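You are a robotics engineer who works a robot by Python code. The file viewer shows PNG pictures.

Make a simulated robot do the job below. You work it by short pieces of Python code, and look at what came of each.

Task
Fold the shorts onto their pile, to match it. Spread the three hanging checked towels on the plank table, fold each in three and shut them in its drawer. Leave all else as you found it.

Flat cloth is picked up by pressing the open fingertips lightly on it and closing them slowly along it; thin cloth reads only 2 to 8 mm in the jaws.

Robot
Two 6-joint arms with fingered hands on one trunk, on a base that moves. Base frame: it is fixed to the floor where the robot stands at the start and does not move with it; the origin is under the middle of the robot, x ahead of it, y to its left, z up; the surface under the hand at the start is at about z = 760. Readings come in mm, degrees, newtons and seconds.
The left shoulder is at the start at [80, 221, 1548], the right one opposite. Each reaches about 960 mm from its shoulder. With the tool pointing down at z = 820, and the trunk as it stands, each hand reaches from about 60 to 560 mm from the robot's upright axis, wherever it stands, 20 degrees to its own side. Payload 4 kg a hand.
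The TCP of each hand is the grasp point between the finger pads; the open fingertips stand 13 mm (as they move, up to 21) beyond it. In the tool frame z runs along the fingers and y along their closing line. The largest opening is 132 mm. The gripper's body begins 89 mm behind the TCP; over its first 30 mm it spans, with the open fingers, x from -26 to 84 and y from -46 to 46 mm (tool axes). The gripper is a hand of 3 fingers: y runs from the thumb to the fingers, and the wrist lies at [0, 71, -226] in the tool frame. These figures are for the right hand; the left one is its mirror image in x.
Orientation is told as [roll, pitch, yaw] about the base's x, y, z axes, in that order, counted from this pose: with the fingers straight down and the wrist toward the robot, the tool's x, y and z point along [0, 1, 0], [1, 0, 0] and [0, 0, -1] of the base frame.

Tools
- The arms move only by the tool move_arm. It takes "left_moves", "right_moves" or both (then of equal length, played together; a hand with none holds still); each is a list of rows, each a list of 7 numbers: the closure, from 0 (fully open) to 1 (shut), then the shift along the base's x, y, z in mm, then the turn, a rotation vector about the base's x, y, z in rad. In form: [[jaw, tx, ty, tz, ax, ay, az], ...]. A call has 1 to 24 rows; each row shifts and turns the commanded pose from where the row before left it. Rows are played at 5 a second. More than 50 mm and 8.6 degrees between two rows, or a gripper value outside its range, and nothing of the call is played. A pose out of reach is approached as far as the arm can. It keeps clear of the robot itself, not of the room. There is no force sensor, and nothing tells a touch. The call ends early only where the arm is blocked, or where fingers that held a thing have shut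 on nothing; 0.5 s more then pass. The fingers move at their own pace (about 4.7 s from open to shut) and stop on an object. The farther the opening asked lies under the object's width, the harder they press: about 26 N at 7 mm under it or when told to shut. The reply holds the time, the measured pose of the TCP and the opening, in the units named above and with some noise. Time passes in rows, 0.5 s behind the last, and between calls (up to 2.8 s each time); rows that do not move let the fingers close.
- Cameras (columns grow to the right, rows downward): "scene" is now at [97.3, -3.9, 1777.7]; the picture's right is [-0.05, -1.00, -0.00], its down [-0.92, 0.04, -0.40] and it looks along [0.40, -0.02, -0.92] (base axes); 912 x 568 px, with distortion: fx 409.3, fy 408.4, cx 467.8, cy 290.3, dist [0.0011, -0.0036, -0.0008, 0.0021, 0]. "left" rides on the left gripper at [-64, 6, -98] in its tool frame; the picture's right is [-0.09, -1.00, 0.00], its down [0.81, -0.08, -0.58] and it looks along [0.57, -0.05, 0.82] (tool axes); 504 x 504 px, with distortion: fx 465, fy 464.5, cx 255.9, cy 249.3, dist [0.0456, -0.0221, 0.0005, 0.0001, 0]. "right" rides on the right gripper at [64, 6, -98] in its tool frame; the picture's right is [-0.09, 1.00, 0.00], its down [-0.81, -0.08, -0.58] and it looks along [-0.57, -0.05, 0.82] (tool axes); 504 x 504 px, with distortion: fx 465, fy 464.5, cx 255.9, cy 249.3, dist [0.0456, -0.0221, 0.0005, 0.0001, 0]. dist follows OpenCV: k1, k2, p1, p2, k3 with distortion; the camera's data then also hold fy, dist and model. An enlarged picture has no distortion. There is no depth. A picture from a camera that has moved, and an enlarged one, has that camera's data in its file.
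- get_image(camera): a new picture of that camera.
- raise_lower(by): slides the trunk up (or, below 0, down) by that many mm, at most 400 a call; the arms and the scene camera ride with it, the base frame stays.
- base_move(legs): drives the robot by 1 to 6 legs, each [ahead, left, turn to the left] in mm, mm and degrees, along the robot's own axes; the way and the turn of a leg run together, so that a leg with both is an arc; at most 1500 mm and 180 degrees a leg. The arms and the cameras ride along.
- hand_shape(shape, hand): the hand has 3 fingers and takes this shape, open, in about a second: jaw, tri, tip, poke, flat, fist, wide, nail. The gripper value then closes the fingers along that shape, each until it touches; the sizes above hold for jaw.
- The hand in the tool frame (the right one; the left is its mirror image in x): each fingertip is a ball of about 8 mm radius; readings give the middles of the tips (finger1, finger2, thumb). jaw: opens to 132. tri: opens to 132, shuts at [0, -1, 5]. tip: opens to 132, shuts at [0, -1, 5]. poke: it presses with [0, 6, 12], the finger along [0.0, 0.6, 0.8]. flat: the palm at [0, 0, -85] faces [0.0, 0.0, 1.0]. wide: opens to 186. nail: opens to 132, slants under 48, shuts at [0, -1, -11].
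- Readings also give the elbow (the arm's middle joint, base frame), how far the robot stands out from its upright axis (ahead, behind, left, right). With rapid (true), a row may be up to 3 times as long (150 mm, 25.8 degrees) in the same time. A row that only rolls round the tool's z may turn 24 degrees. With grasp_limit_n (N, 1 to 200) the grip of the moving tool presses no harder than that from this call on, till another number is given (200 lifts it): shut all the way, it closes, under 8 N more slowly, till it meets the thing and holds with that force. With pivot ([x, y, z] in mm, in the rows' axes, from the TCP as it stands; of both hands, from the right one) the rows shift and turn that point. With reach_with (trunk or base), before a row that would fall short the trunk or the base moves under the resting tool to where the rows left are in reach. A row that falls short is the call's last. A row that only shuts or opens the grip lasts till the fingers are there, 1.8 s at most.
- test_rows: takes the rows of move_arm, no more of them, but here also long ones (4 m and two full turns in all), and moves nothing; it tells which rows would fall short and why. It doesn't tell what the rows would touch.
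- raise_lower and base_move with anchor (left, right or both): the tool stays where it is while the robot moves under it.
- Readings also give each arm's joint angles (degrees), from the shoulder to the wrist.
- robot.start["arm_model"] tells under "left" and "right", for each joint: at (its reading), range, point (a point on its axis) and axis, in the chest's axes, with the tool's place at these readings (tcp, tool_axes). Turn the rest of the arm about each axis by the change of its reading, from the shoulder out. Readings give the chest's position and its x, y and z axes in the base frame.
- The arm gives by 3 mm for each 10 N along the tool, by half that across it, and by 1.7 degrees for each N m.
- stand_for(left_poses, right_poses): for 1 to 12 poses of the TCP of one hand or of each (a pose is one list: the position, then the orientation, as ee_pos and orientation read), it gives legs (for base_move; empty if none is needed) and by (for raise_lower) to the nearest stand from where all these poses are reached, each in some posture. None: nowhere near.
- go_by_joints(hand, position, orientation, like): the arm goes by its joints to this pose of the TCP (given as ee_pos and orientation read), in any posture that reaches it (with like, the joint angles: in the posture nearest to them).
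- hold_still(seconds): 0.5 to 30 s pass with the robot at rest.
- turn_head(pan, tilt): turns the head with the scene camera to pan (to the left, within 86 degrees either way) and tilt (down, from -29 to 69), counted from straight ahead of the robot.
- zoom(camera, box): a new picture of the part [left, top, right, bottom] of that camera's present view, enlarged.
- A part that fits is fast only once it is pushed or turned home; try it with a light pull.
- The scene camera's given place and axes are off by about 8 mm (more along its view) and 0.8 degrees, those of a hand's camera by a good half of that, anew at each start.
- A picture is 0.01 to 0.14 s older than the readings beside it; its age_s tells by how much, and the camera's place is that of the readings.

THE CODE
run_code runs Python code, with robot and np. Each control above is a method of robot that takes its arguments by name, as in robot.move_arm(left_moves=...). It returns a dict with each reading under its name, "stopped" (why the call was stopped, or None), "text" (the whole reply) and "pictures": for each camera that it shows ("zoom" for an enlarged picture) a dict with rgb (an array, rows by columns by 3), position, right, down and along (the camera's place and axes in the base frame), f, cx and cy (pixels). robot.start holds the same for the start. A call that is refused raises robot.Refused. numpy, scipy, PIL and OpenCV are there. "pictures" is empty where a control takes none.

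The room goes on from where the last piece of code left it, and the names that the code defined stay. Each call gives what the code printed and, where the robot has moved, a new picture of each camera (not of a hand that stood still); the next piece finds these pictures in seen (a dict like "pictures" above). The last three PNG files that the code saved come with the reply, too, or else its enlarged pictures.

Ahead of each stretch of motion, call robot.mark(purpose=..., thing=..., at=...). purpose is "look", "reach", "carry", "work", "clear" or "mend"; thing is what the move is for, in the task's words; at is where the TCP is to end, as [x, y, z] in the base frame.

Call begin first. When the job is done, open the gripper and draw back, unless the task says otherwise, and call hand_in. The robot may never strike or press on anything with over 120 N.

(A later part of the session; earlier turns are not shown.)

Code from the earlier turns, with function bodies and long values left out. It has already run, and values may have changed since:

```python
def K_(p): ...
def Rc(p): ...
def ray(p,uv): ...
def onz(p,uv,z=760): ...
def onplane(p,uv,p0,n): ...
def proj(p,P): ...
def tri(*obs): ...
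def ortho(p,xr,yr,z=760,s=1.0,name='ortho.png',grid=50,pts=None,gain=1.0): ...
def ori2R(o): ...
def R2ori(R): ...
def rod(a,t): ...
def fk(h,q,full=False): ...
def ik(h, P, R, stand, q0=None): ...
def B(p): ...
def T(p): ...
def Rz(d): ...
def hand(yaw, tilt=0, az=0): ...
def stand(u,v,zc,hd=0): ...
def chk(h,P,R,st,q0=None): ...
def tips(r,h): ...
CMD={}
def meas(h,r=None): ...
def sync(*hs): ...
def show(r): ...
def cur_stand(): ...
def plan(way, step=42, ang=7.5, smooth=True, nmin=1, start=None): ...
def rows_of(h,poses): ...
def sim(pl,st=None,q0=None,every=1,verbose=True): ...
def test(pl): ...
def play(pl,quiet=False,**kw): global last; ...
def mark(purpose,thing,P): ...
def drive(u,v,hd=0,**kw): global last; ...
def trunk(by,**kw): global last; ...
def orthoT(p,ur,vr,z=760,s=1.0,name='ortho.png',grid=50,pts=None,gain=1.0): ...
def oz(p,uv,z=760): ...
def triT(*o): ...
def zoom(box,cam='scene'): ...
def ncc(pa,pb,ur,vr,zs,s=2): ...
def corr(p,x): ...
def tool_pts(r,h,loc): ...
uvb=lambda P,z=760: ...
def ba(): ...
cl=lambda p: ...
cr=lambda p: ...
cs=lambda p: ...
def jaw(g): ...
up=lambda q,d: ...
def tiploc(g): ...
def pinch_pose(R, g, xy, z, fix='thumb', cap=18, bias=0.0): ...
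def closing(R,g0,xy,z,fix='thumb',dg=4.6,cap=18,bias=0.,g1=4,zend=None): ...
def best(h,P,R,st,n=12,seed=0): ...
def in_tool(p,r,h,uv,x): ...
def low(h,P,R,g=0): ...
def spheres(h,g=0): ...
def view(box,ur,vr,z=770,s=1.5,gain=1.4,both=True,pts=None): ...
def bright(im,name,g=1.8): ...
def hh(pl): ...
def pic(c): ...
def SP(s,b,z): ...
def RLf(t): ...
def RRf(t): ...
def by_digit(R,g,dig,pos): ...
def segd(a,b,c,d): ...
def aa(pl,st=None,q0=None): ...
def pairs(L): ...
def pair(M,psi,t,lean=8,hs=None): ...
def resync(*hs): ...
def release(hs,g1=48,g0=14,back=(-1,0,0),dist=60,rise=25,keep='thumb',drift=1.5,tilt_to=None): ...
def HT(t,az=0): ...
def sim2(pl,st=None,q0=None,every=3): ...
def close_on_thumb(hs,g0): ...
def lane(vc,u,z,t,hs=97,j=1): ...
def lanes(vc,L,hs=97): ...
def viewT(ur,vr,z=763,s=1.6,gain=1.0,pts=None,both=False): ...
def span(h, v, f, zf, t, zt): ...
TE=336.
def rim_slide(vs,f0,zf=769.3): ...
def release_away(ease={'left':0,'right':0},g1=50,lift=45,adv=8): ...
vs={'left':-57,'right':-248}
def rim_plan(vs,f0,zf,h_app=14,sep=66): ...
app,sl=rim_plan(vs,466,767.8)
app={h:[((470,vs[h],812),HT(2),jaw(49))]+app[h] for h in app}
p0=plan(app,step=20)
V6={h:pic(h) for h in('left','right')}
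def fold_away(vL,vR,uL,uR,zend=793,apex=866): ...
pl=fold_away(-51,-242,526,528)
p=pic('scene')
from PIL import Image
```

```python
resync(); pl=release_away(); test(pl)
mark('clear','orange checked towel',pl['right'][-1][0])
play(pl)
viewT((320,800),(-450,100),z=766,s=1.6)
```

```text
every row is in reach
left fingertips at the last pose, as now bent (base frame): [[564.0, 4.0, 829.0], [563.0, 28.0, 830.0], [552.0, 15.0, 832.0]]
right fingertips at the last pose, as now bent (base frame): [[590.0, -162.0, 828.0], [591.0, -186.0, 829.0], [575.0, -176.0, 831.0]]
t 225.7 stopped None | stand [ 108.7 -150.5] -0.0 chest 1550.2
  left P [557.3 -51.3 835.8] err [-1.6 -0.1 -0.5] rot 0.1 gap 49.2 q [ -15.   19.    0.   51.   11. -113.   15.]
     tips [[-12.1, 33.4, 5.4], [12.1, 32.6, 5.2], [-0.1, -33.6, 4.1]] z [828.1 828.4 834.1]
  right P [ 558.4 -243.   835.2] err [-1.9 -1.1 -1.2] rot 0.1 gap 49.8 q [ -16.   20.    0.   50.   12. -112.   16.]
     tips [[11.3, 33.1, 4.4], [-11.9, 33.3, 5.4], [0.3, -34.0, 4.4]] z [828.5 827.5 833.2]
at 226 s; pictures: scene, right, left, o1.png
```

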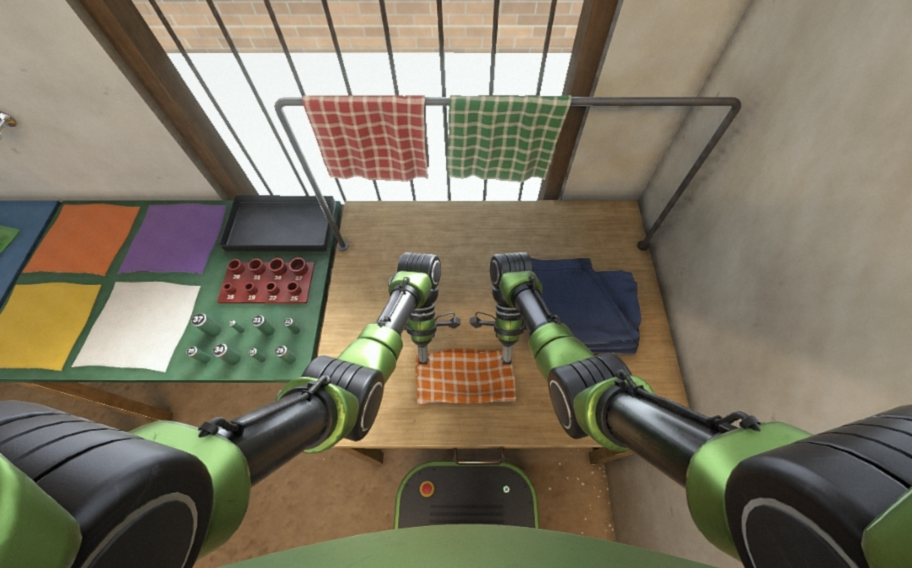

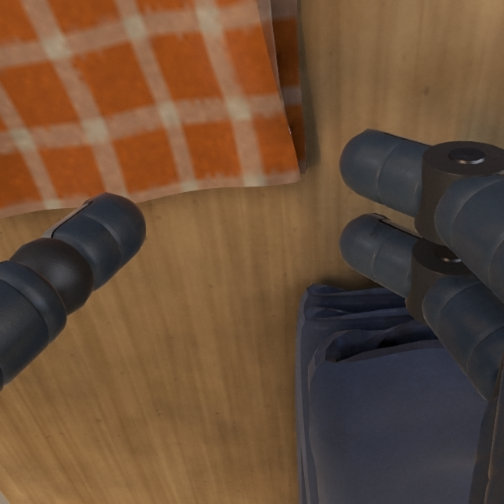

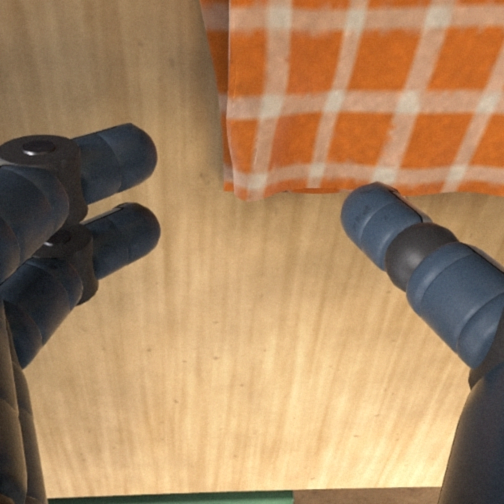

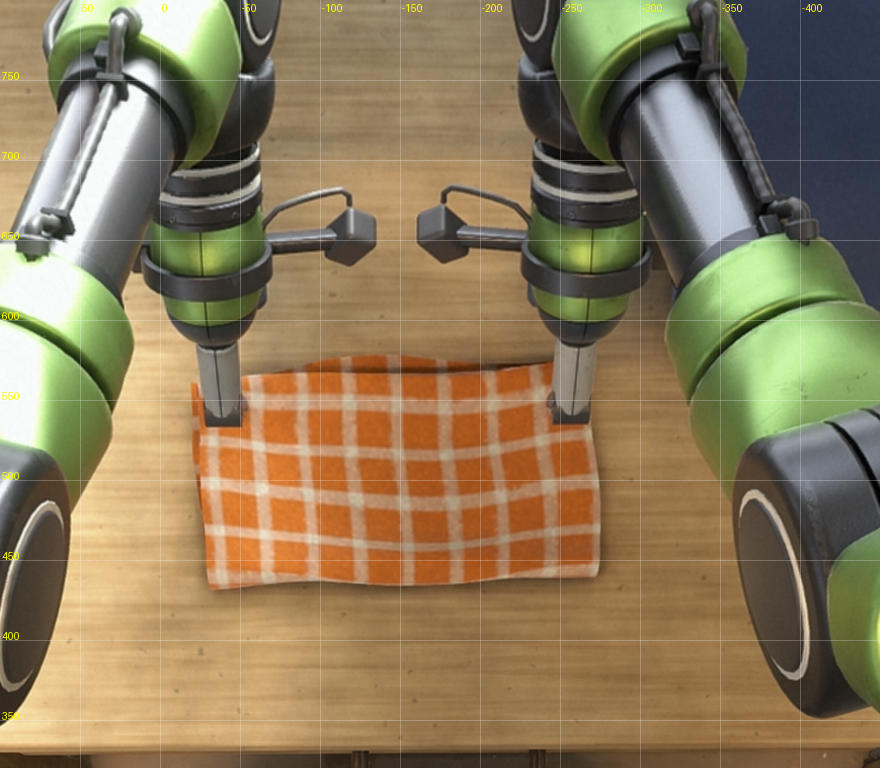

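```python
g=62
def press(v,u,z,t=0.5,g=62): 
    R=HT(t); w=tiploc(g)@R.T; return (np.array([u,v,z])-w.mean(0),R,jaw(g))
print(tiploc(g)@HT(0.5).T)
W={'left':[press(-58,510,805),press(-58,503,782),press(-58,503,770.5)],'right':[press(-244,513,805),press(-244,505,782),press(-244,505,770.5)]}
p1=plan(W,step=20)
st={h:p1[h][-1] for h in p1}
W2={h:[(st[h][0]+d,st[h][1],st[h][2]) for d in ([-30,-12,0],[-70,-100,0],[-82,-290,0])] for h in st}
p2=plan(W2,step=24,start=st)
full={h:p1[h]+p2[h] for h in p1}; print(len(full['left'])); test(full)
```

```text
[[ 38.8  12.   -4.9]
 [ 38.8 -12.   -4.9]
 [-40.    0.   -4.1]]
20
left hand would fall short: row 19, 20 (row 19: the arm is stretched; short by 23.0 mm and 0.0 degrees; no clear posture reaches the last pose from here; it does with the base 0.0 mm ahead and -200.0 to the left; with reach_with the robot looks for a place from which the rows are in reach)
left fingertips at the last pose, as now bent (base frame): [[480.0, -305.0, 770.0], [477.0, -281.0, 770.0], [412.0, -301.0, 770.0]]
right fingertips at the last pose, as now bent (base frame): [[501.0, -467.0, 770.0], [504.0, -491.0, 770.0], [436.0, -487.0, 770.0]]
at 226 s; pictures: scene
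```

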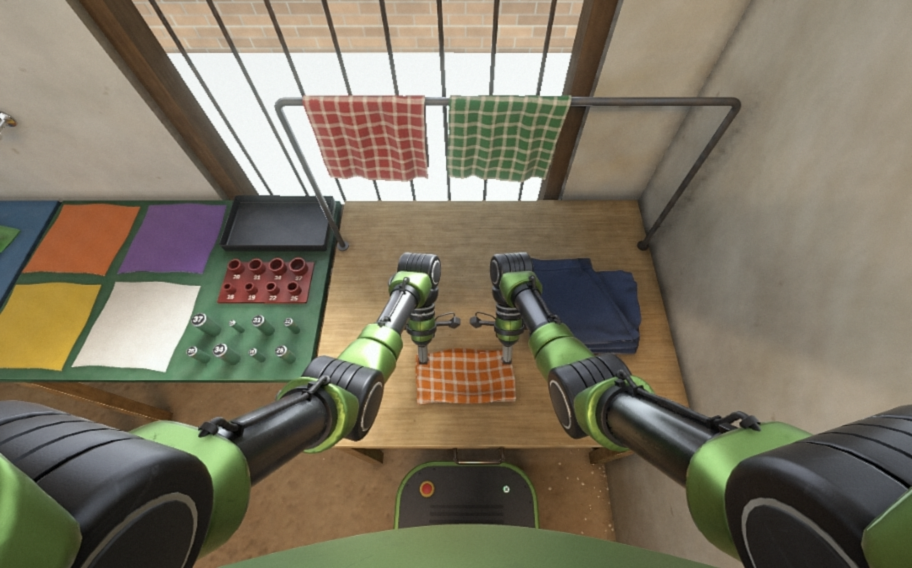

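```python
D=[[-30,-12,0],[-68,-80,0],[-82,-205,0],[-82,-235,0],[-82,-295,0]]
W2={'right':[(st['right'][0]+d,st['right'][1],st['right'][2]) for d in D],
    'left':[(st['left'][0]+d,st['left'][1],st['left'][2]) for d in D[:3]+[[-82,-232,14],[-78,-236,50]]]}
p2=plan(W2,step=24,start=st)
e={h:p2[h][-1] for h in p2}
p3=plan({'right':[up(e['right'],12),up(e['right'],60)],'left':[(e['left'][0]+[5,10,10],HT(3),e['left'][2]),(e['left'][0]+[20,45,35],HT(10),e['left'][2])]},step=24,start=e)
full={h:p1[h]+p2[h]+p3[h] for h in p1}; print(len(full['left'])); test(full); print(hh(full))
```

```text
23
every row is in reach
left fingertips at the last pose, as now bent (base frame): [[492.0, -204.0, 860.0], [489.0, -180.0, 860.0], [425.0, -199.0, 850.0]]
right fingertips at the last pose, as now bent (base frame): [[501.0, -472.0, 830.0], [504.0, -495.0, 830.0], [436.0, -491.0, 830.0]]
15
at 226 s; pictures: scene
```

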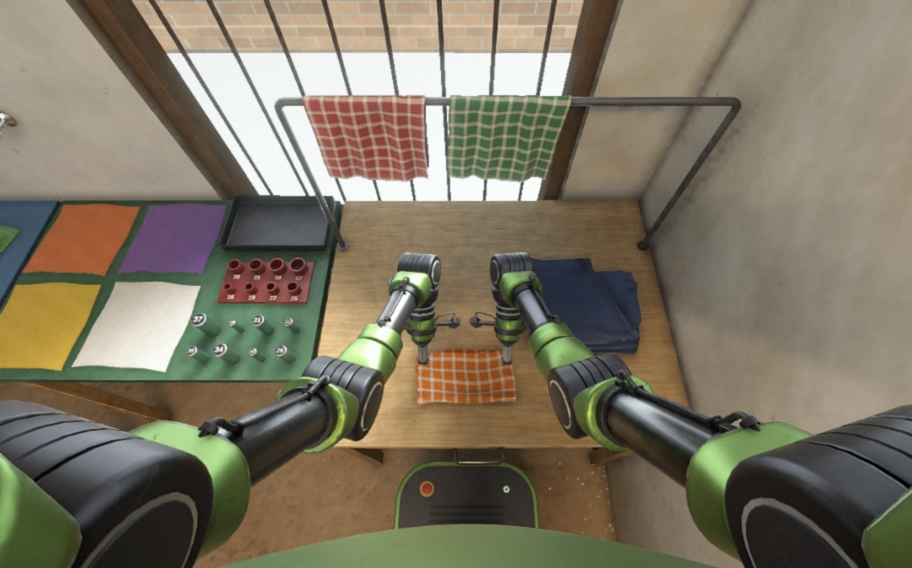

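```python
W={'left':[press(-54,510,805),press(-55,500,782),press(-55,500,770.3)],'right':[press(-245,513,805),press(-246,504,782),press(-246,504,770.3)]}
p1=plan(W,step=20); st={h:p1[h][-1] for h in p1}
W2={'right':[(st['right'][0]+d,st['right'][1],st['right'][2]) for d in D],
    'left':[(st['left'][0]+d,st['left'][1],st['left'][2]) for d in D[:3]+[[-82,-232,14],[-78,-236,50]]]}
p2=plan(W2,step=24,start=st)
print(hh(p1),hh(p2))
mark('reach','orange checked towel',p1['right'][-1][0]); play(p1)
```

```text
21 20
t 227.5 stopped None | stand [ 108.7 -150.5] -0.0 chest 1550.5
  left P [485.9 -54.7 776.9] err [-1.5  0.3  2. ] rot 0.4 gap 61.4 q [ -19.    9.    0.   55.   12. -102.   17.]
     tips [[-11.9, 39.2, 5.1], [12.0, 38.0, 4.4], [0.2, -40.4, 4.0]] z [771.8 772.6 772.8]
  right P [ 489.8 -246.6  775.9] err [-1.6 -0.6  1. ] rot 0.2 gap 61.2 q [ -19.   10.    0.   54.   12. -102.   17.]
     tips [[12.1, 37.8, 4.7], [-11.9, 38.9, 5.2], [-0.3, -39.9, 4.1]] z [771.6 771.1 771.4]
at 228 s; pictures: scene, right, left
```

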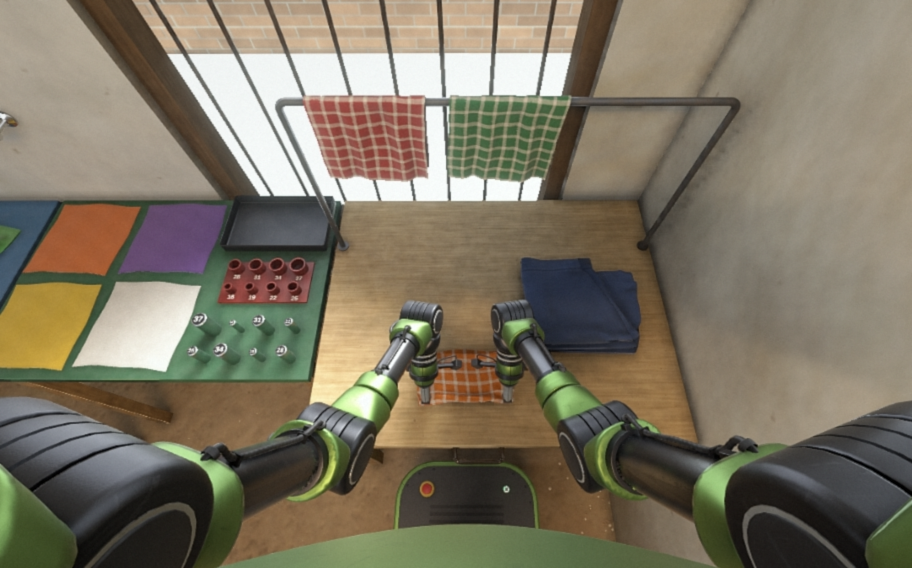

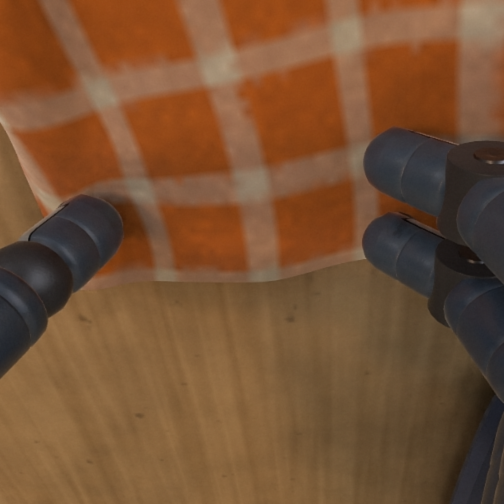

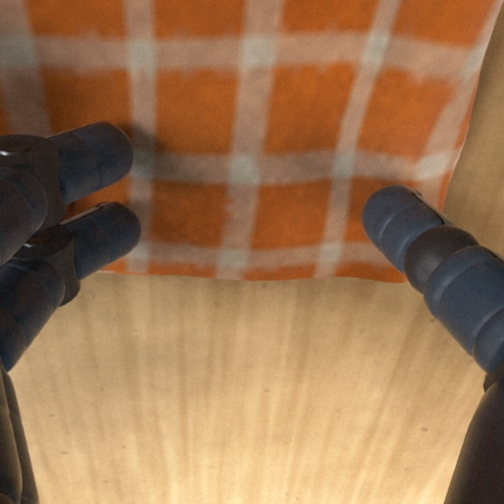

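```python
W2={'right':[(st['right'][0]+d+[0,0,-1],st['right'][1],st['right'][2]) for d in np.array(D)],
    'left':[(st['left'][0]+d+[0,0,-.7],st['left'][1],st['left'][2]) for d in np.array(D[:3]+[[-82,-232,14],[-78,-236,50]])]}
p2=plan(W2,step=22)
e={h:p2[h][-1] for h in p2}
p3=plan({'right':[up(e['right'],14),(e['right'][0]+[8,10,70],HT(8),e['right'][2])],'left':[(e['left'][0]+[5,10,10],HT(3),e['left'][2]),(e['left'][0]+[20,55,45],HT(12),e['left'][2])]},step=24,start=e)
full={h:p2[h]+p3[h] for h in p1}; test(full)
mark('carry','orange checked towel',p2['right'][-1][0]); play(full)
viewT((300,760),(-680,-100),z=768,s=1.5)
```

```text
every row is in reach
left fingertips at the last pose, as now bent (base frame): [[493.0, -190.0, 872.0], [490.0, -167.0, 872.0], [415.0, -188.0, 856.0]]
right fingertips at the last pose, as now bent (base frame): [[513.0, -462.0, 844.0], [517.0, -486.0, 844.0], [437.0, -483.0, 834.0]]
t 232.1 stopped None | stand [ 108.7 -150.5] -0.0 chest 1550.2
  left P [ 427.9 -236.6  868.5] err [-1.5 -0.6 -0.7] rot 0.4 gap 62.7 q [ -49.    4.    0.   80.   21. -102.   50.]
     tips [[-11.9, 39.2, 5.1], [11.8, 39.2, 4.8], [0.5, -39.3, 5.0]] z [871.8 872.  855.4]
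  right P [ 415.3 -532.2  843.4] err [-2.1 -1.2 -0.5] rot 0.2 gap 62.3 q [  31.   -9.    0.   89.  -17. -108.  -32.]
     tips [[11.7, 38.5, 5.4], [-11.9, 38.9, 5.2], [-0.3, -39.9, 4.1]] z [843.3 843.6 833.9]
at 232 s; pictures: scene, right, left, o1.png
```

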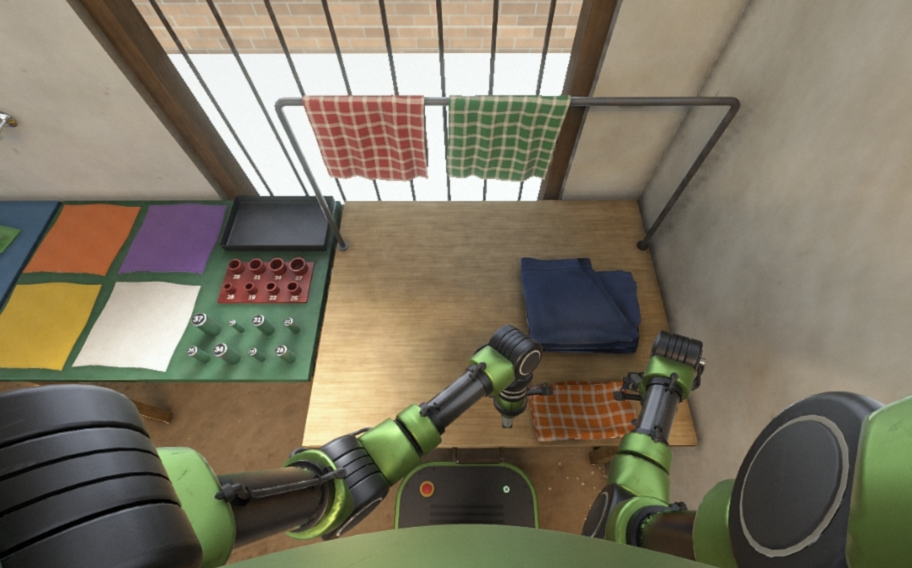

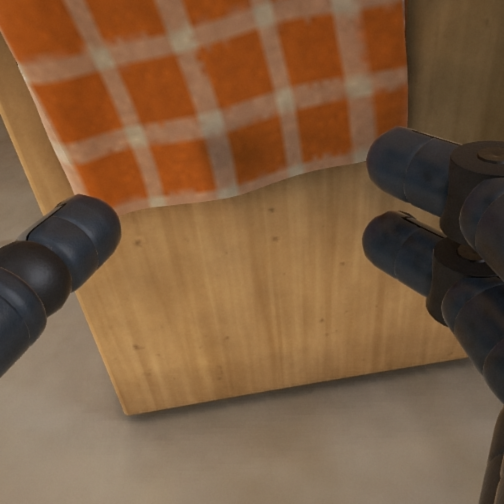

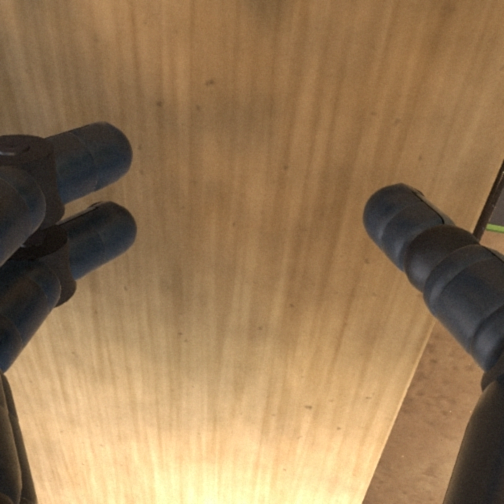

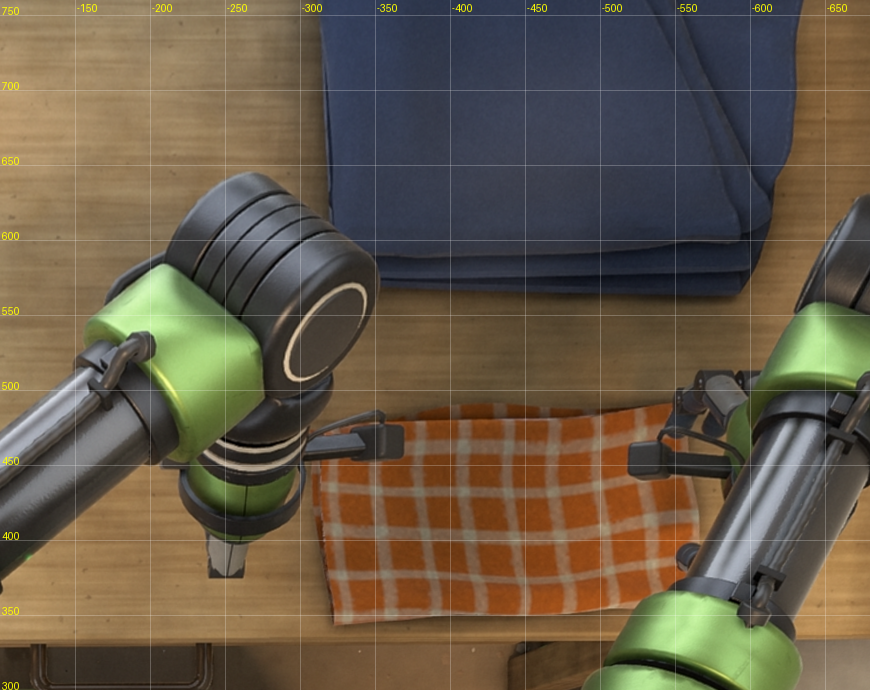

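```python
pA=zoom([290,80,600,200],'scene') if False else None
zA=zoom([295,130,445,200],'scene')
mark('reach','red checked towel',(770,55,1010))
drive(97,55)
```

```text
t 234.6 stopped None | stand [96.6 56.8] 0.2 chest 1550.2
  left P [416.6 -29.4 868.8] err [0. 0. 0.] rot 0.0 gap 62.7 q [ -49.    4.    0.   80.   21. -102.   50.]
     tips [[-11.9, 39.2, 5.1], [11.8, 39.2, 4.8], [0.5, -39.3, 5.0]] z [872.1 872.3 855.7]
  right P [ 403.9 -325.5  842.7] err [0. 0. 0.] rot 0.0 gap 62.3 q [  31.   -9.    0.   89.  -17. -108.  -32.]
     tips [[11.7, 38.5, 5.4], [-11.9, 38.9, 5.2], [-0.3, -39.9, 4.1]] z [842.7 842.9 833.2]
at 235 s; pictures: scene, right, left, 336_zoom.png
```

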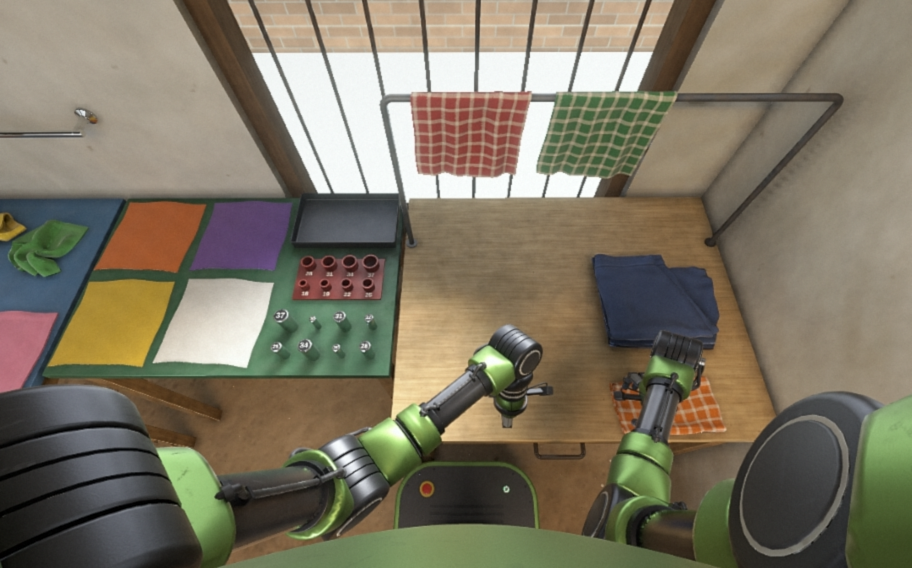

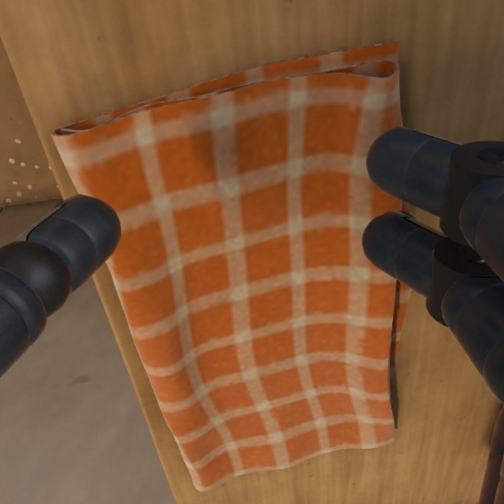

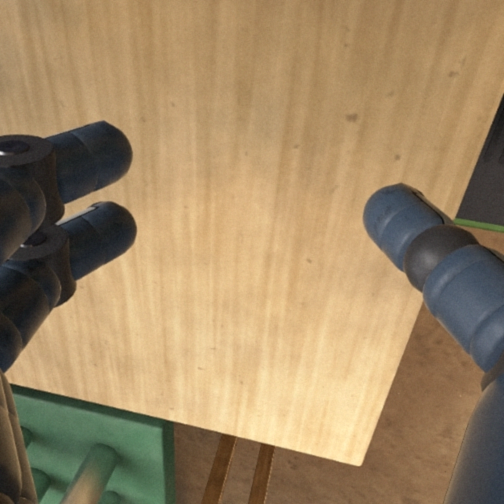

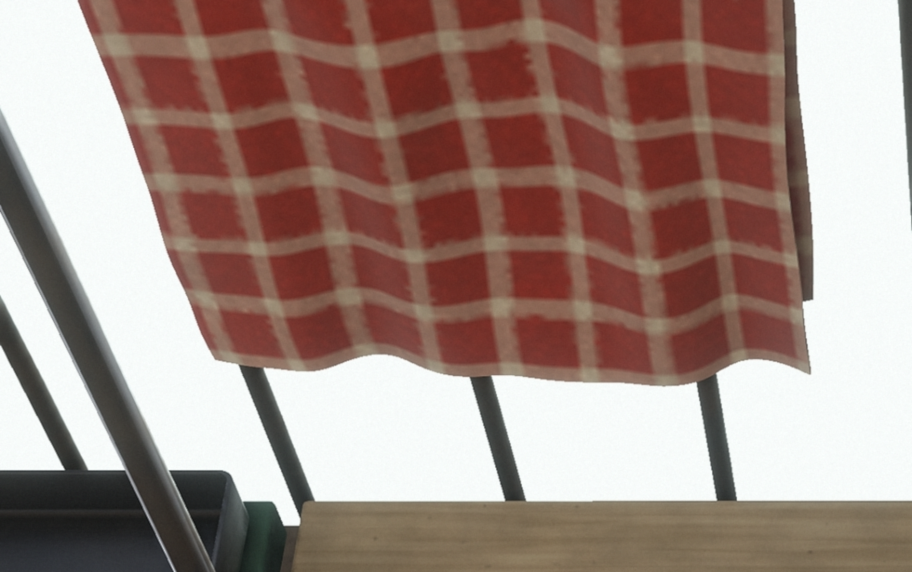

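```python
zB=zoom([395,125,545,195],'scene')
zH1=zoom([490,420,640,490],'scene')
```

```text
at 235 s; pictures: 339_zoom.png, 340_zoom.png
```

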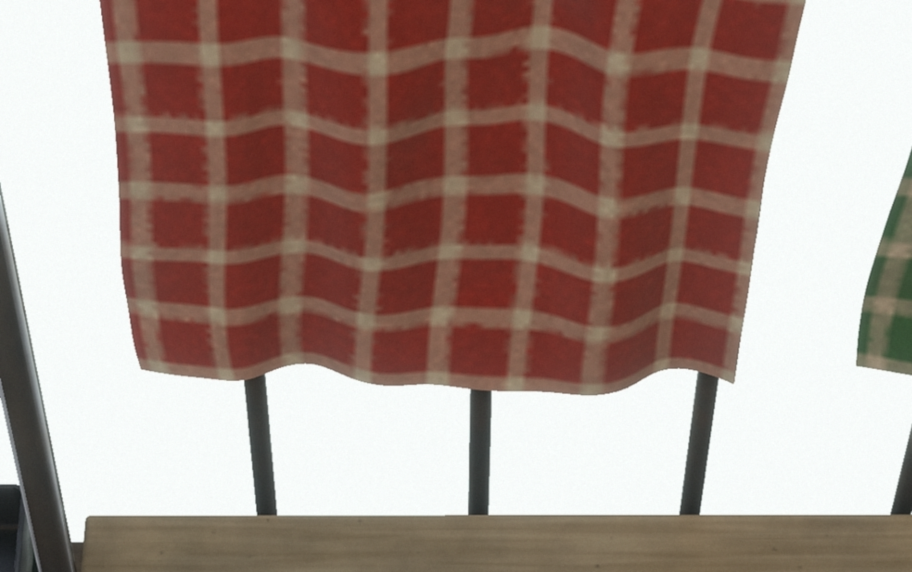

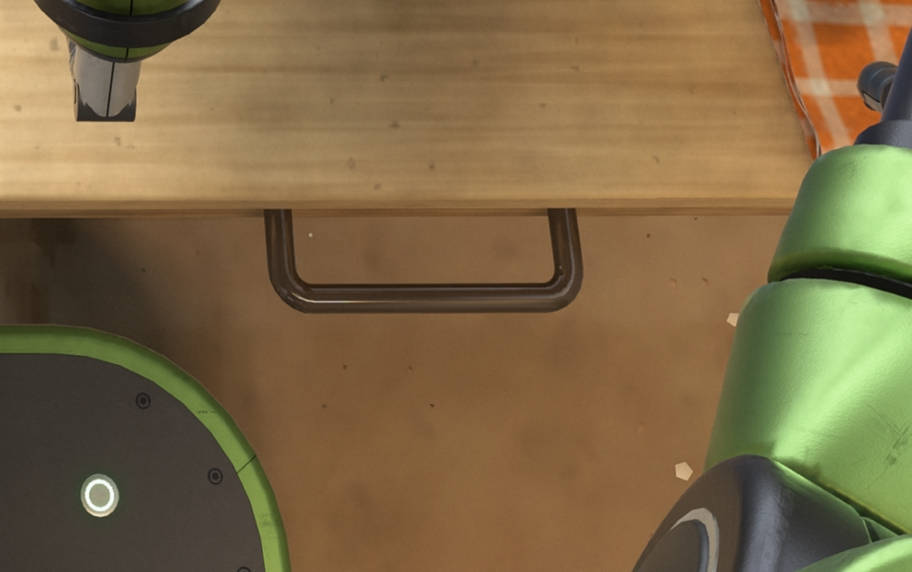

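```python
A_,B_=cs(zA),cs(zB)
for nm,a,b in [('L',(215,359),(141,369)),('R',(811,375),(734,383)),('L1',(208,301),(141,308)),('L2',(279,311),(216,317)),('R1',(729,301),(668,307)),('R2',(657,326),(596,332)),('R0',(795,312),(735,322))]:
    print(nm,triT((A_,a),(B_,b)))
for h,v in(('left',153),('right',-40)):
    pass
W={'left':[((520,60,930),HT(40),jaw(55)),((752,153,1010),HT(88),jaw(42))],'right':[((500,-200,920),HT(35),jaw(55)),((752,-40,1010),HT(88),jaw(42))]}
pl=plan(W); print(len(pl['left']),hh(pl)); test(pl); q=sim2(pl)
st=stand(96.6,56.8,1320)
def under(vL,vR,uL=(913,912,898,884),uR=(926,925,905,886),zL=(1048,1068,1076,1081),zR=(1043,1064,1073,1077),az=(0,0)):
    out={}
    for h,v,us,zs,a in(('left',vL,uL,zL,az[0]),('right',vR,uR,zR,az[1])):
        R=HT(125,a); out[h]=[by_digit(R,42,'thumb',(900,v,1030))]+[by_digit(R,42,'thumb',(u,v,z)) for u,z in zip(us,zs)]
    return out
U=under(153,-42)
s0={h:pl[h][-1] for h in pl}
p2=plan({h:U[h][:1] for h in U},start=s0); print(hh(p2)); sim2(p2,st,q)
sim2(U,st,q)
```

```text
L (array([ 894.8,  170.9, 1063.5]), [0.1, 0.1])
R (array([ 891.7,  -60.6, 1060.1]), [0.3, 0.3])
L1 (array([ 905.6,  169.3, 1084.1]), [0.6, 0.6])
L2 (array([ 896.9,  139.8, 1088.1]), [0.7, 0.7])
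R1 (array([ 896.6,  -32.1, 1094.6]), [0.6, 0.6])
R2 (array([ 888.4,   -4.9, 1089.8]), [0.6, 0.6])
R0 (array([ 891. ,  -57.4, 1093.7]), [0.1, 0.1])
12 23
every row is in reach
left fingertips at the last pose, as now bent (base frame): [[736.0, 232.0, 1049.0], [733.0, 256.0, 1049.0], [732.0, 243.0, 970.0]]
right fingertips at the last pose, as now bent (base frame): [[756.0, 64.0, 1050.0], [759.0, 40.0, 1050.0], [754.0, 51.0, 971.0]]
left n 12 err 0.0 jump 9 qmin [ -48.   -9.   81.  -24. -101.   30.] qmax [-20.   1. 101.  16. -38.  49.] end [-20.   0.  81. -24. -38.  32.] elb [ 212.  265. 1176.] wr [ 526.  154. 1089.]
right n 12 err 0.0 jump 9 qmin [ -19.  -20.   81.  -24. -106.  -28.] qmax [ 27.   0. 110.  -0. -38.  33.] end [-19.   0.  81. -24. -38.  33.] elb [ 212. -150. 1176.] wr [ 526.  -39. 1089.]
23
left n 5 err 0.0 jump 18 qmin [-19.   4.  80. -50. -64.  19.] qmax [-15.  18. 112. -17. -19.  50.] end [-15.  18.  80. -50. -19.  50.] elb [318. 241. 974.] wr [651. 154. 981.]
right n 5 err 0.0 jump 18 qmin [-19.   4.  80. -50. -63.  19.] qmax [-14.  18. 112. -17. -19.  49.] end [-14.  18.  80. -50. -19.  49.] elb [ 318. -126.  975.] wr [651. -41. 981.]
left n 5 err 0.0 jump 6 qmin [-15.  16.  80. -50. -26.  34.] qmax [-14.  20.  91. -36. -19.  50.] end [-15.  16.  91. -36. -26.  34.] elb [308. 242. 970.] wr [ 635.  154. 1032.]
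right n 5 err 0.0 jump 7 qmin [-15.  16.  76. -50. -26.  35.] qmax [-14.  22.  90. -36. -19.  49.] end [-15.  16.  90. -36. -26.  35.] elb [ 309. -127.  971.] wr [ 637.  -41. 1028.]
at 235 s; pictures: scene
```

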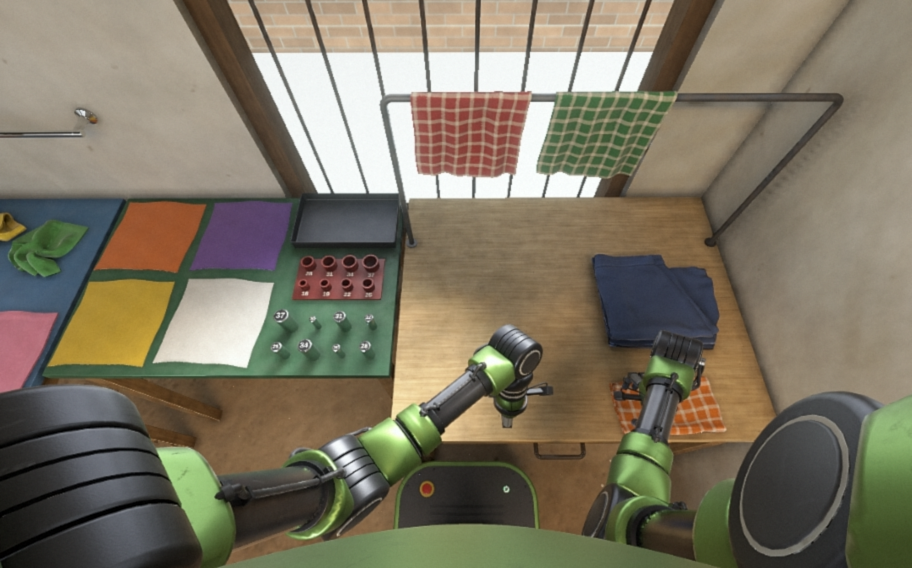

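```python
W={'left':[((520,60,930),HT(40),jaw(55)),((765,152,1010),HT(88),jaw(42))],'right':[((500,-200,920),HT(35),jaw(55)),((765,-42,1010),HT(88),jaw(42))]}
pl=plan(W); test(pl)
mark('reach','red checked towel',(765,-42,1010))
play(pl,quiet=True)
trunk(-230,anchor='both')
```

```text
every row is in reach
left fingertips at the last pose, as now bent (base frame): [[749.0, 232.0, 1049.0], [746.0, 256.0, 1049.0], [745.0, 244.0, 970.0]]
right fingertips at the last pose, as now bent (base frame): [[769.0, 63.0, 1049.0], [772.0, 39.0, 1049.0], [767.0, 51.0, 970.0]]
t 241.5 stopped None | stand [96.6 56.8] 0.2 chest 1320.4
  left P [ 765.2  153.3 1010.3] err [0. 0. 0.] rot 0.0 gap 41.4 q [-19.   5.   0. 116. -14. -74.  17.]
     tips [[-12.2, 29.0, 5.3], [12.1, 28.7, 4.3], [0.6, -29.7, 3.7]] z [1039.1 1038.8  980.5]
  right P [ 765.3  -41.  1010.6] err [0. 0. 0.] rot 0.0 gap 42.8 q [-19.   5.   0. 115. -14. -74.  16.]
     tips [[12.0, 29.3, 5.1], [-11.3, 29.7, 4.8], [-0.1, -29.9, 3.7]] z [1039.7 1040.1  980.6]
at 242 s; pictures: scene, right, left
```

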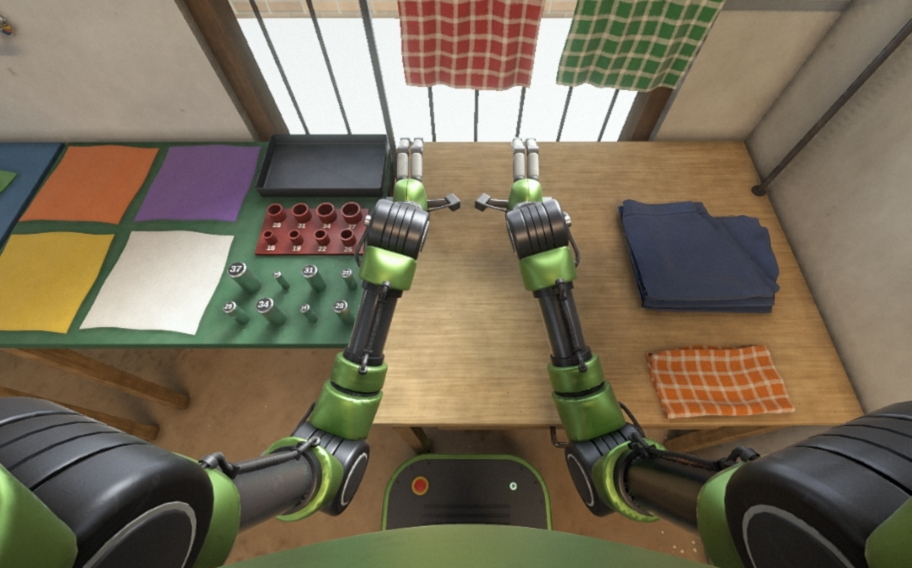

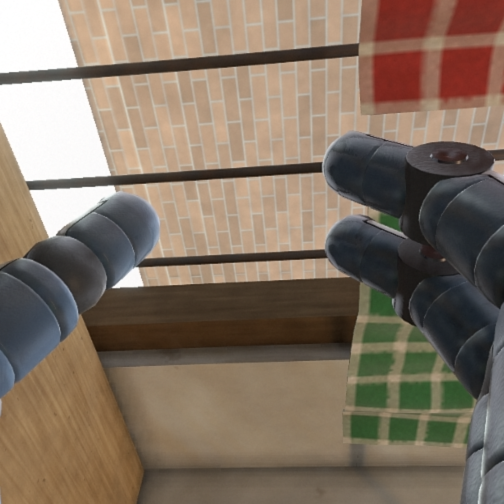

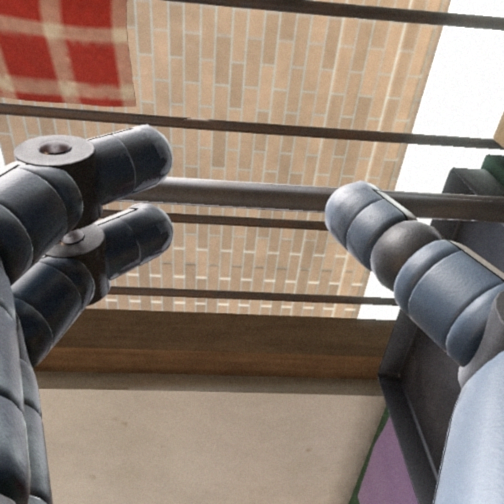

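```python
print(triT((cl(seen['left']),(135,106)),(B_,(141,369))))
print(triT((cr(seen['right']),(362,114)),(B_,(734,383))))
# lower edge depth profile, assuming the edge's height is level
for uv in [(141,369),(165,373),(190,377),(216,379),(245,379),(600,394),(640,381),(668,370),(690,368),(712,373),(734,383)]:
    print(uv,np.round(oz(B_,uv,1063.5-3.4*(uv[0]-141)/593)))
```

```text
(array([ 894.8,  171.4, 1063.4]), [0.5, 0.5])
(array([ 892.1,  -60.5, 1060.2]), [0.1, 0.1])
(141, 369) [ 895.  171. 1064.]
(165, 373) [ 893.  161. 1063.]
(190, 377) [ 891.  152. 1063.]
(216, 379) [ 890.  141. 1063.]
(245, 379) [ 891.  130. 1063.]
(600, 394) [ 885.   -8. 1061.]
(640, 381) [ 892.  -24. 1061.]
(668, 370) [ 898.  -35. 1060.]
(690, 368) [ 900.  -44. 1060.]
(712, 373) [ 897.  -52. 1060.]
(734, 383) [ 892.  -61. 1060.]
at 242 s; pictures: none, as the robot has not moved
```

```python
resync()
U=under(152,-42,uL=(910,909,896,882),uR=(918,917,901,885))
p1=plan({h:U[h][:1] for h in U}); s1={h:p1[h][-1] for h in p1}
p2=plan({h:U[h][1:] for h in U},step=12,start=s1)
full={h:p1[h]+p2[h] for h in U}; print(len(full['left']),hh(full)); test(full)
mark('reach','red checked towel',full['right'][-1][0]); play(full)
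```

```text
12 24
every row is in reach
left fingertips at the last pose, as now bent (base frame): [[826.0, 240.0, 1130.0], [823.0, 264.0, 1130.0], [858.0, 256.0, 1081.0]]
right fingertips at the last pose, as now bent (base frame): [[849.0, 72.0, 1126.0], [852.0, 48.0, 1126.0], [883.0, 64.0, 1077.0]]
t 244.4 stopped None | stand [96.6 56.8] 0.2 chest 1320.3
  left P [ 862.1  152.  1103. ] err [ 0.4 -0.  -0.4] rot 0.2 gap 41.4 q [-15.  16.   0.  91. -36. -26.  35.]
     tips [[-12.2, 29.0, 5.3], [12.1, 28.7, 4.3], [0.6, -29.7, 3.7]] z [1129.8 1128.9 1080.8]
  right P [ 864.1  -41.  1099.5] err [-0.6  1.   0.1] rot 0.4 gap 42.8 q [-15.  16.   0.  91. -37. -26.  36.]
     tips [[12.0, 29.3, 5.1], [-11.3, 29.7, 4.8], [-0.1, -29.9, 3.7]] z [1126.5 1126.5 1077.1]
at 244 s; pictures: scene, right, left
```

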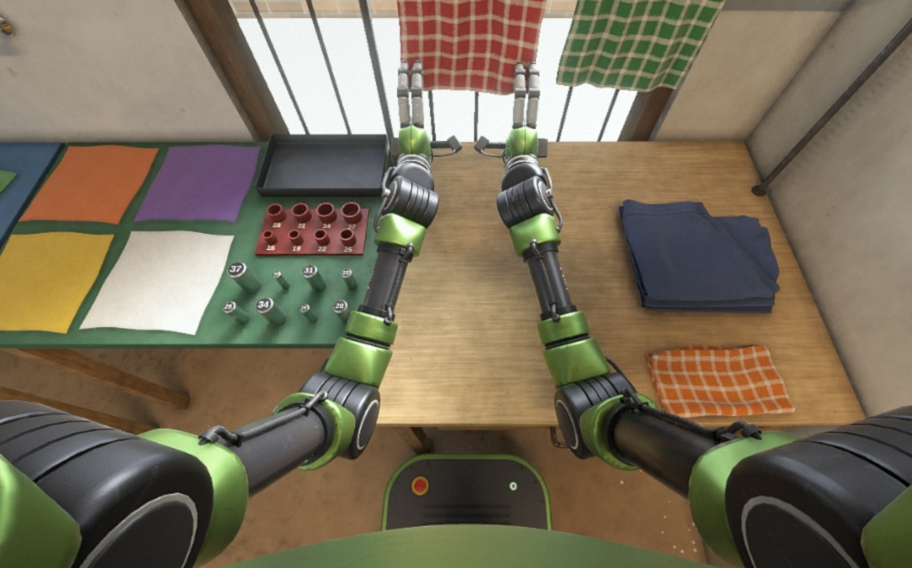

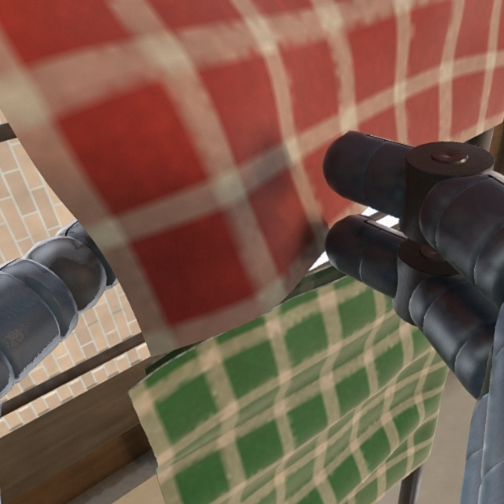

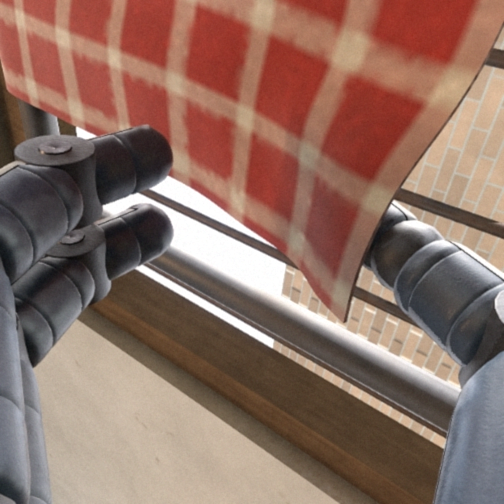

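```python
pl=close_on_thumb(['left','right'],42); play(pl)
```

```text
t 247.2 stopped None | stand [96.6 56.8] 0.2 chest 1320.4
  left P [ 872.6  152.3 1087.7] err [ 0.   0.3 -0.1] rot 0.3 gap 4.8 q [-15.  17.   0.  87. -40. -24.  39.]
     tips [[-11.8, 4.7, 3.5], [11.8, 6.4, 3.3], [0.4, -4.7, 1.2]] z [1093.6 1094.8 1084.5]
  right P [ 875.5  -41.  1086.2] err [-0.1  1.   2.4] rot 0.5 gap 8.7 q [-15.  17.   0.  86. -41. -23.  40.]
     tips [[11.6, 10.4, 3.9], [-11.4, 8.5, 3.6], [0.3, -3.0, -0.5]] z [1097.  1095.1 1083.5]
at 247 s; pictures: scene, right, left
```

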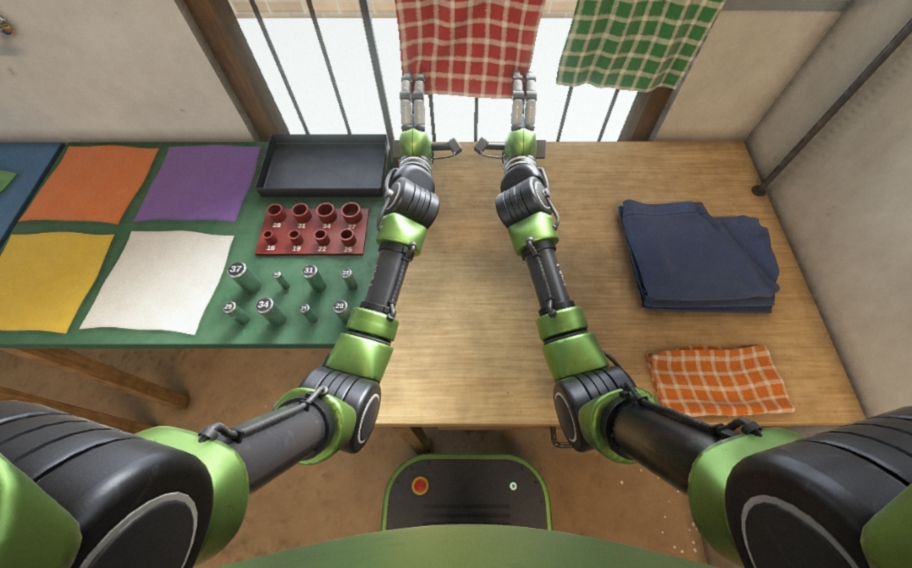

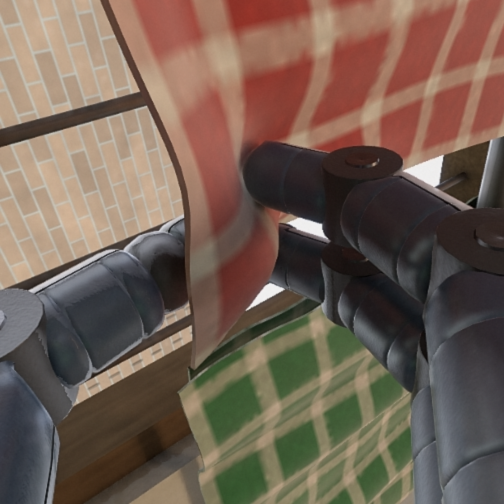

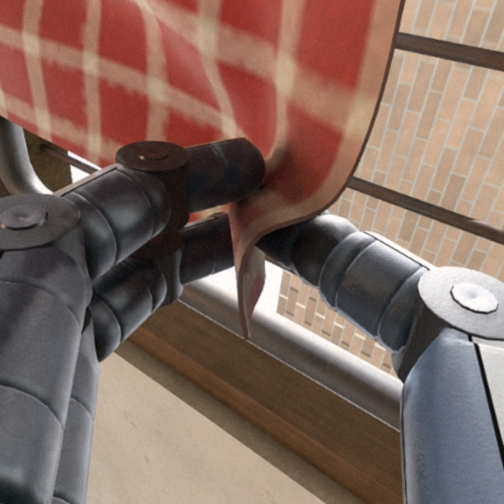

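```python
mark('carry','red checked towel',(517,-42,1255))
pl=plan(lanes(55,[(765,1065,100)]),step=30); test(pl); play(pl,quiet=True)
trunk(230)
pl=plan(lanes(55,[(614,1255,88)]),step=30); test(pl); play(pl)
```

```text
every row is in reach
left fingertips at the last pose, as now bent (base frame): [[745.0, 231.0, 1071.0], [742.0, 255.0, 1073.0], [744.0, 243.0, 1061.0]]
right fingertips at the last pose, as now bent (base frame): [[765.0, 62.0, 1076.0], [767.0, 38.0, 1075.0], [764.0, 50.0, 1062.0]]
t 252.1 stopped None | stand [96.6 56.8] 0.2 chest 1550.0
  left P [ 764.9  152.8 1294.1] err [0. 0. 0.] rot 0.0 gap 4.8 q [-20.   4.   0. 118. -19. -64.  19.]
     tips [[-11.8, 4.7, 3.5], [11.8, 6.4, 3.3], [0.4, -4.7, 1.2]] z [1299.3 1301.  1289.7]
  right P [ 765.1  -41.1 1294.2] err [0. 0. 0.] rot 0.0 gap 4.6 q [-19.   4.   0. 118. -19. -64.  19.]
     tips [[11.6, 5.7, 3.4], [-12.3, 8.4, 3.7], [-0.7, -0.4, -0.9]] z [1300.5 1303.1 1293.6]
every row is in reach
left fingertips at the last pose, as now bent (base frame): [[596.0, 212.0, 1261.0], [593.0, 236.0, 1263.0], [592.0, 224.0, 1251.0]]
right fingertips at the last pose, as now bent (base frame): [[617.0, 44.0, 1262.0], [620.0, 20.0, 1264.0], [613.0, 31.0, 1255.0]]
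t 253.9 stopped None | stand [96.6 56.8] 0.2 chest 1550.0
  left P [ 614.   152.  1256.2] err [ 0.  -0.   1.2] rot 0.3 gap 4.8 q [-30. -15.   0. 138. -22. -80.  25.]
     tips [[-11.8, 4.7, 3.5], [11.8, 6.4, 3.3], [0.4, -4.7, 1.2]] z [1260.8 1262.5 1251.5]
  right P [ 613.6  -41.8 1256.1] err [-0.4  0.2  1.1] rot 0.1 gap 4.0 q [-30. -15.   0. 138. -22. -80.  25.]
     tips [[12.2, 7.4, 4.1], [-12.3, 8.4, 3.7], [-0.7, -0.4, -0.9]] z [1263.4 1264.4 1255.7]
at 254 s; pictures: scene, right, left
```

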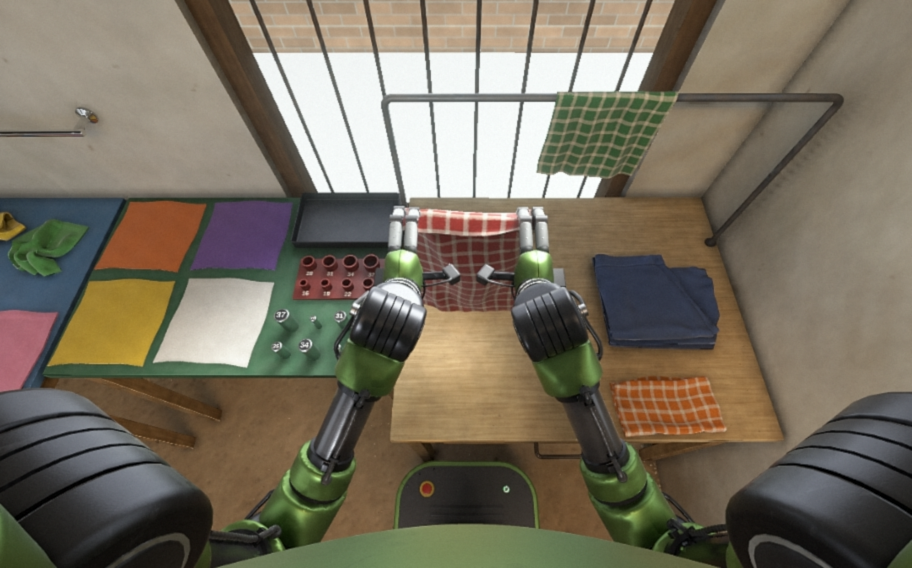

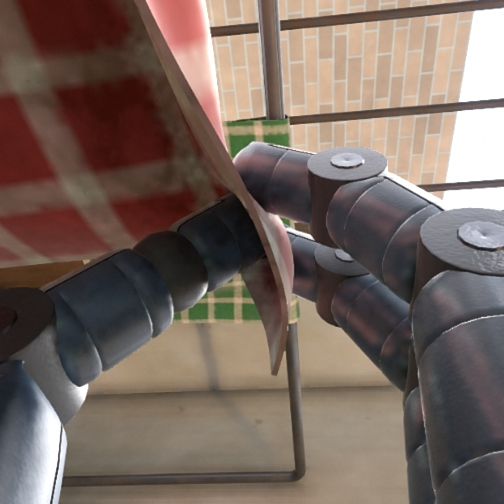

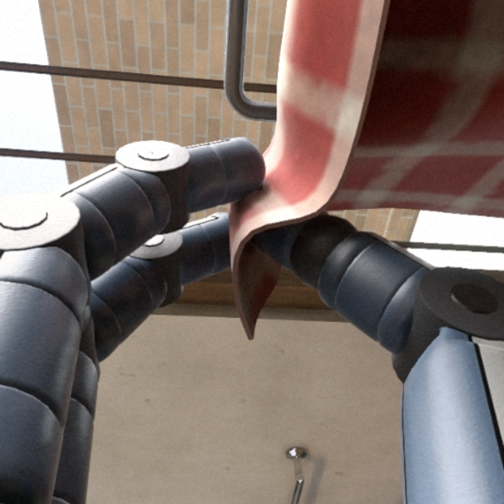

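```python
VC=95
pa=plan(lanes(VC,[(773,1180,72)]),step=26); s={h:pa[h][-1] for h in pa}
pb=plan(lanes(VC,[(750,1140,70),(578,965,58),(428,818,47),(386,781,45)]),step=30,start=s)
print(len(pa['left']),len(pb['left']),hh(pa),hh(pb)); q=sim2(pa); q=sim2(pb,q0=q)
test(pa)
mark('carry','red checked towel',(386,VC-97,781))
play(pa)
```

```text
7 19 24 24
left n 7 err 0.0 jump 5 qmin [-27. -12. 110. -19. -87.  10.] qmax [-12.   9. 135.  -6. -81.  22.] end [-12.   9. 110.  -6. -87.  10.] elb [ 266.  259. 1186.] wr [ 577.  193. 1317.]
right n 7 err 0.0 jump 6 qmin [-28. -11. 106. -20. -88.  19.] qmax [-22.  12. 134. -11. -82.  23.] end [-22.  12. 106. -11. -88.  19.] elb [ 280. -121. 1191.] wr [ 577.   -1. 1317.]
left n 19 err 0.0 jump 5 qmin [-41. -28.  86.  -6. -86.  11.] qmax [-12.   6. 110.  -4. -55.  43.] end [-41. -28.  86.  -4. -55.  43.] elb [  66.  370. 1200.] wr [273. 193. 991.]
right n 19 err 0.0 jump 5 qmin [-59. -20.  82. -11. -86.  20.] qmax [-22.   9. 106.  -5. -59.  61.] end [-59. -20.  82.  -5. -59.  61.] elb [ 126. -243. 1185.] wr [273.  -1. 990.]
every row is in reach
left fingertips at the last pose, as now bent (base frame): [[751.0, 271.0, 1185.0], [749.0, 295.0, 1187.0], [744.0, 282.0, 1176.0]]
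right fingertips at the last pose, as now bent (base frame): [[772.0, 103.0, 1187.0], [775.0, 79.0, 1188.0], [766.0, 90.0, 1181.0]]
t 259.5 stopped None | stand [96.6 56.8] 0.2 chest 1550.0
  left P [ 774.3  191.5 1180.6] err [ 1.3 -0.5  0.6] rot 0.3 gap 4.9 q [-12.   9.   0. 110.  -6. -87.  10.]
     tips [[-11.8, 4.7, 3.5], [11.8, 6.4, 3.3], [0.4, -4.7, 1.2]] z [1184.  1185.7 1175.8]
  right P [ 772.6   -1.5 1181.3] err [-0.4  0.5  1.3] rot 0.2 gap 4.0 q [-22.  12.   0. 107. -11. -88.  19.]
     tips [[12.2, 7.4, 4.1], [-12.3, 8.4, 3.7], [-0.7, -0.4, -0.9]] z [1187.  1188.1 1181.2]
at 260 s; pictures: scene, right, left
```

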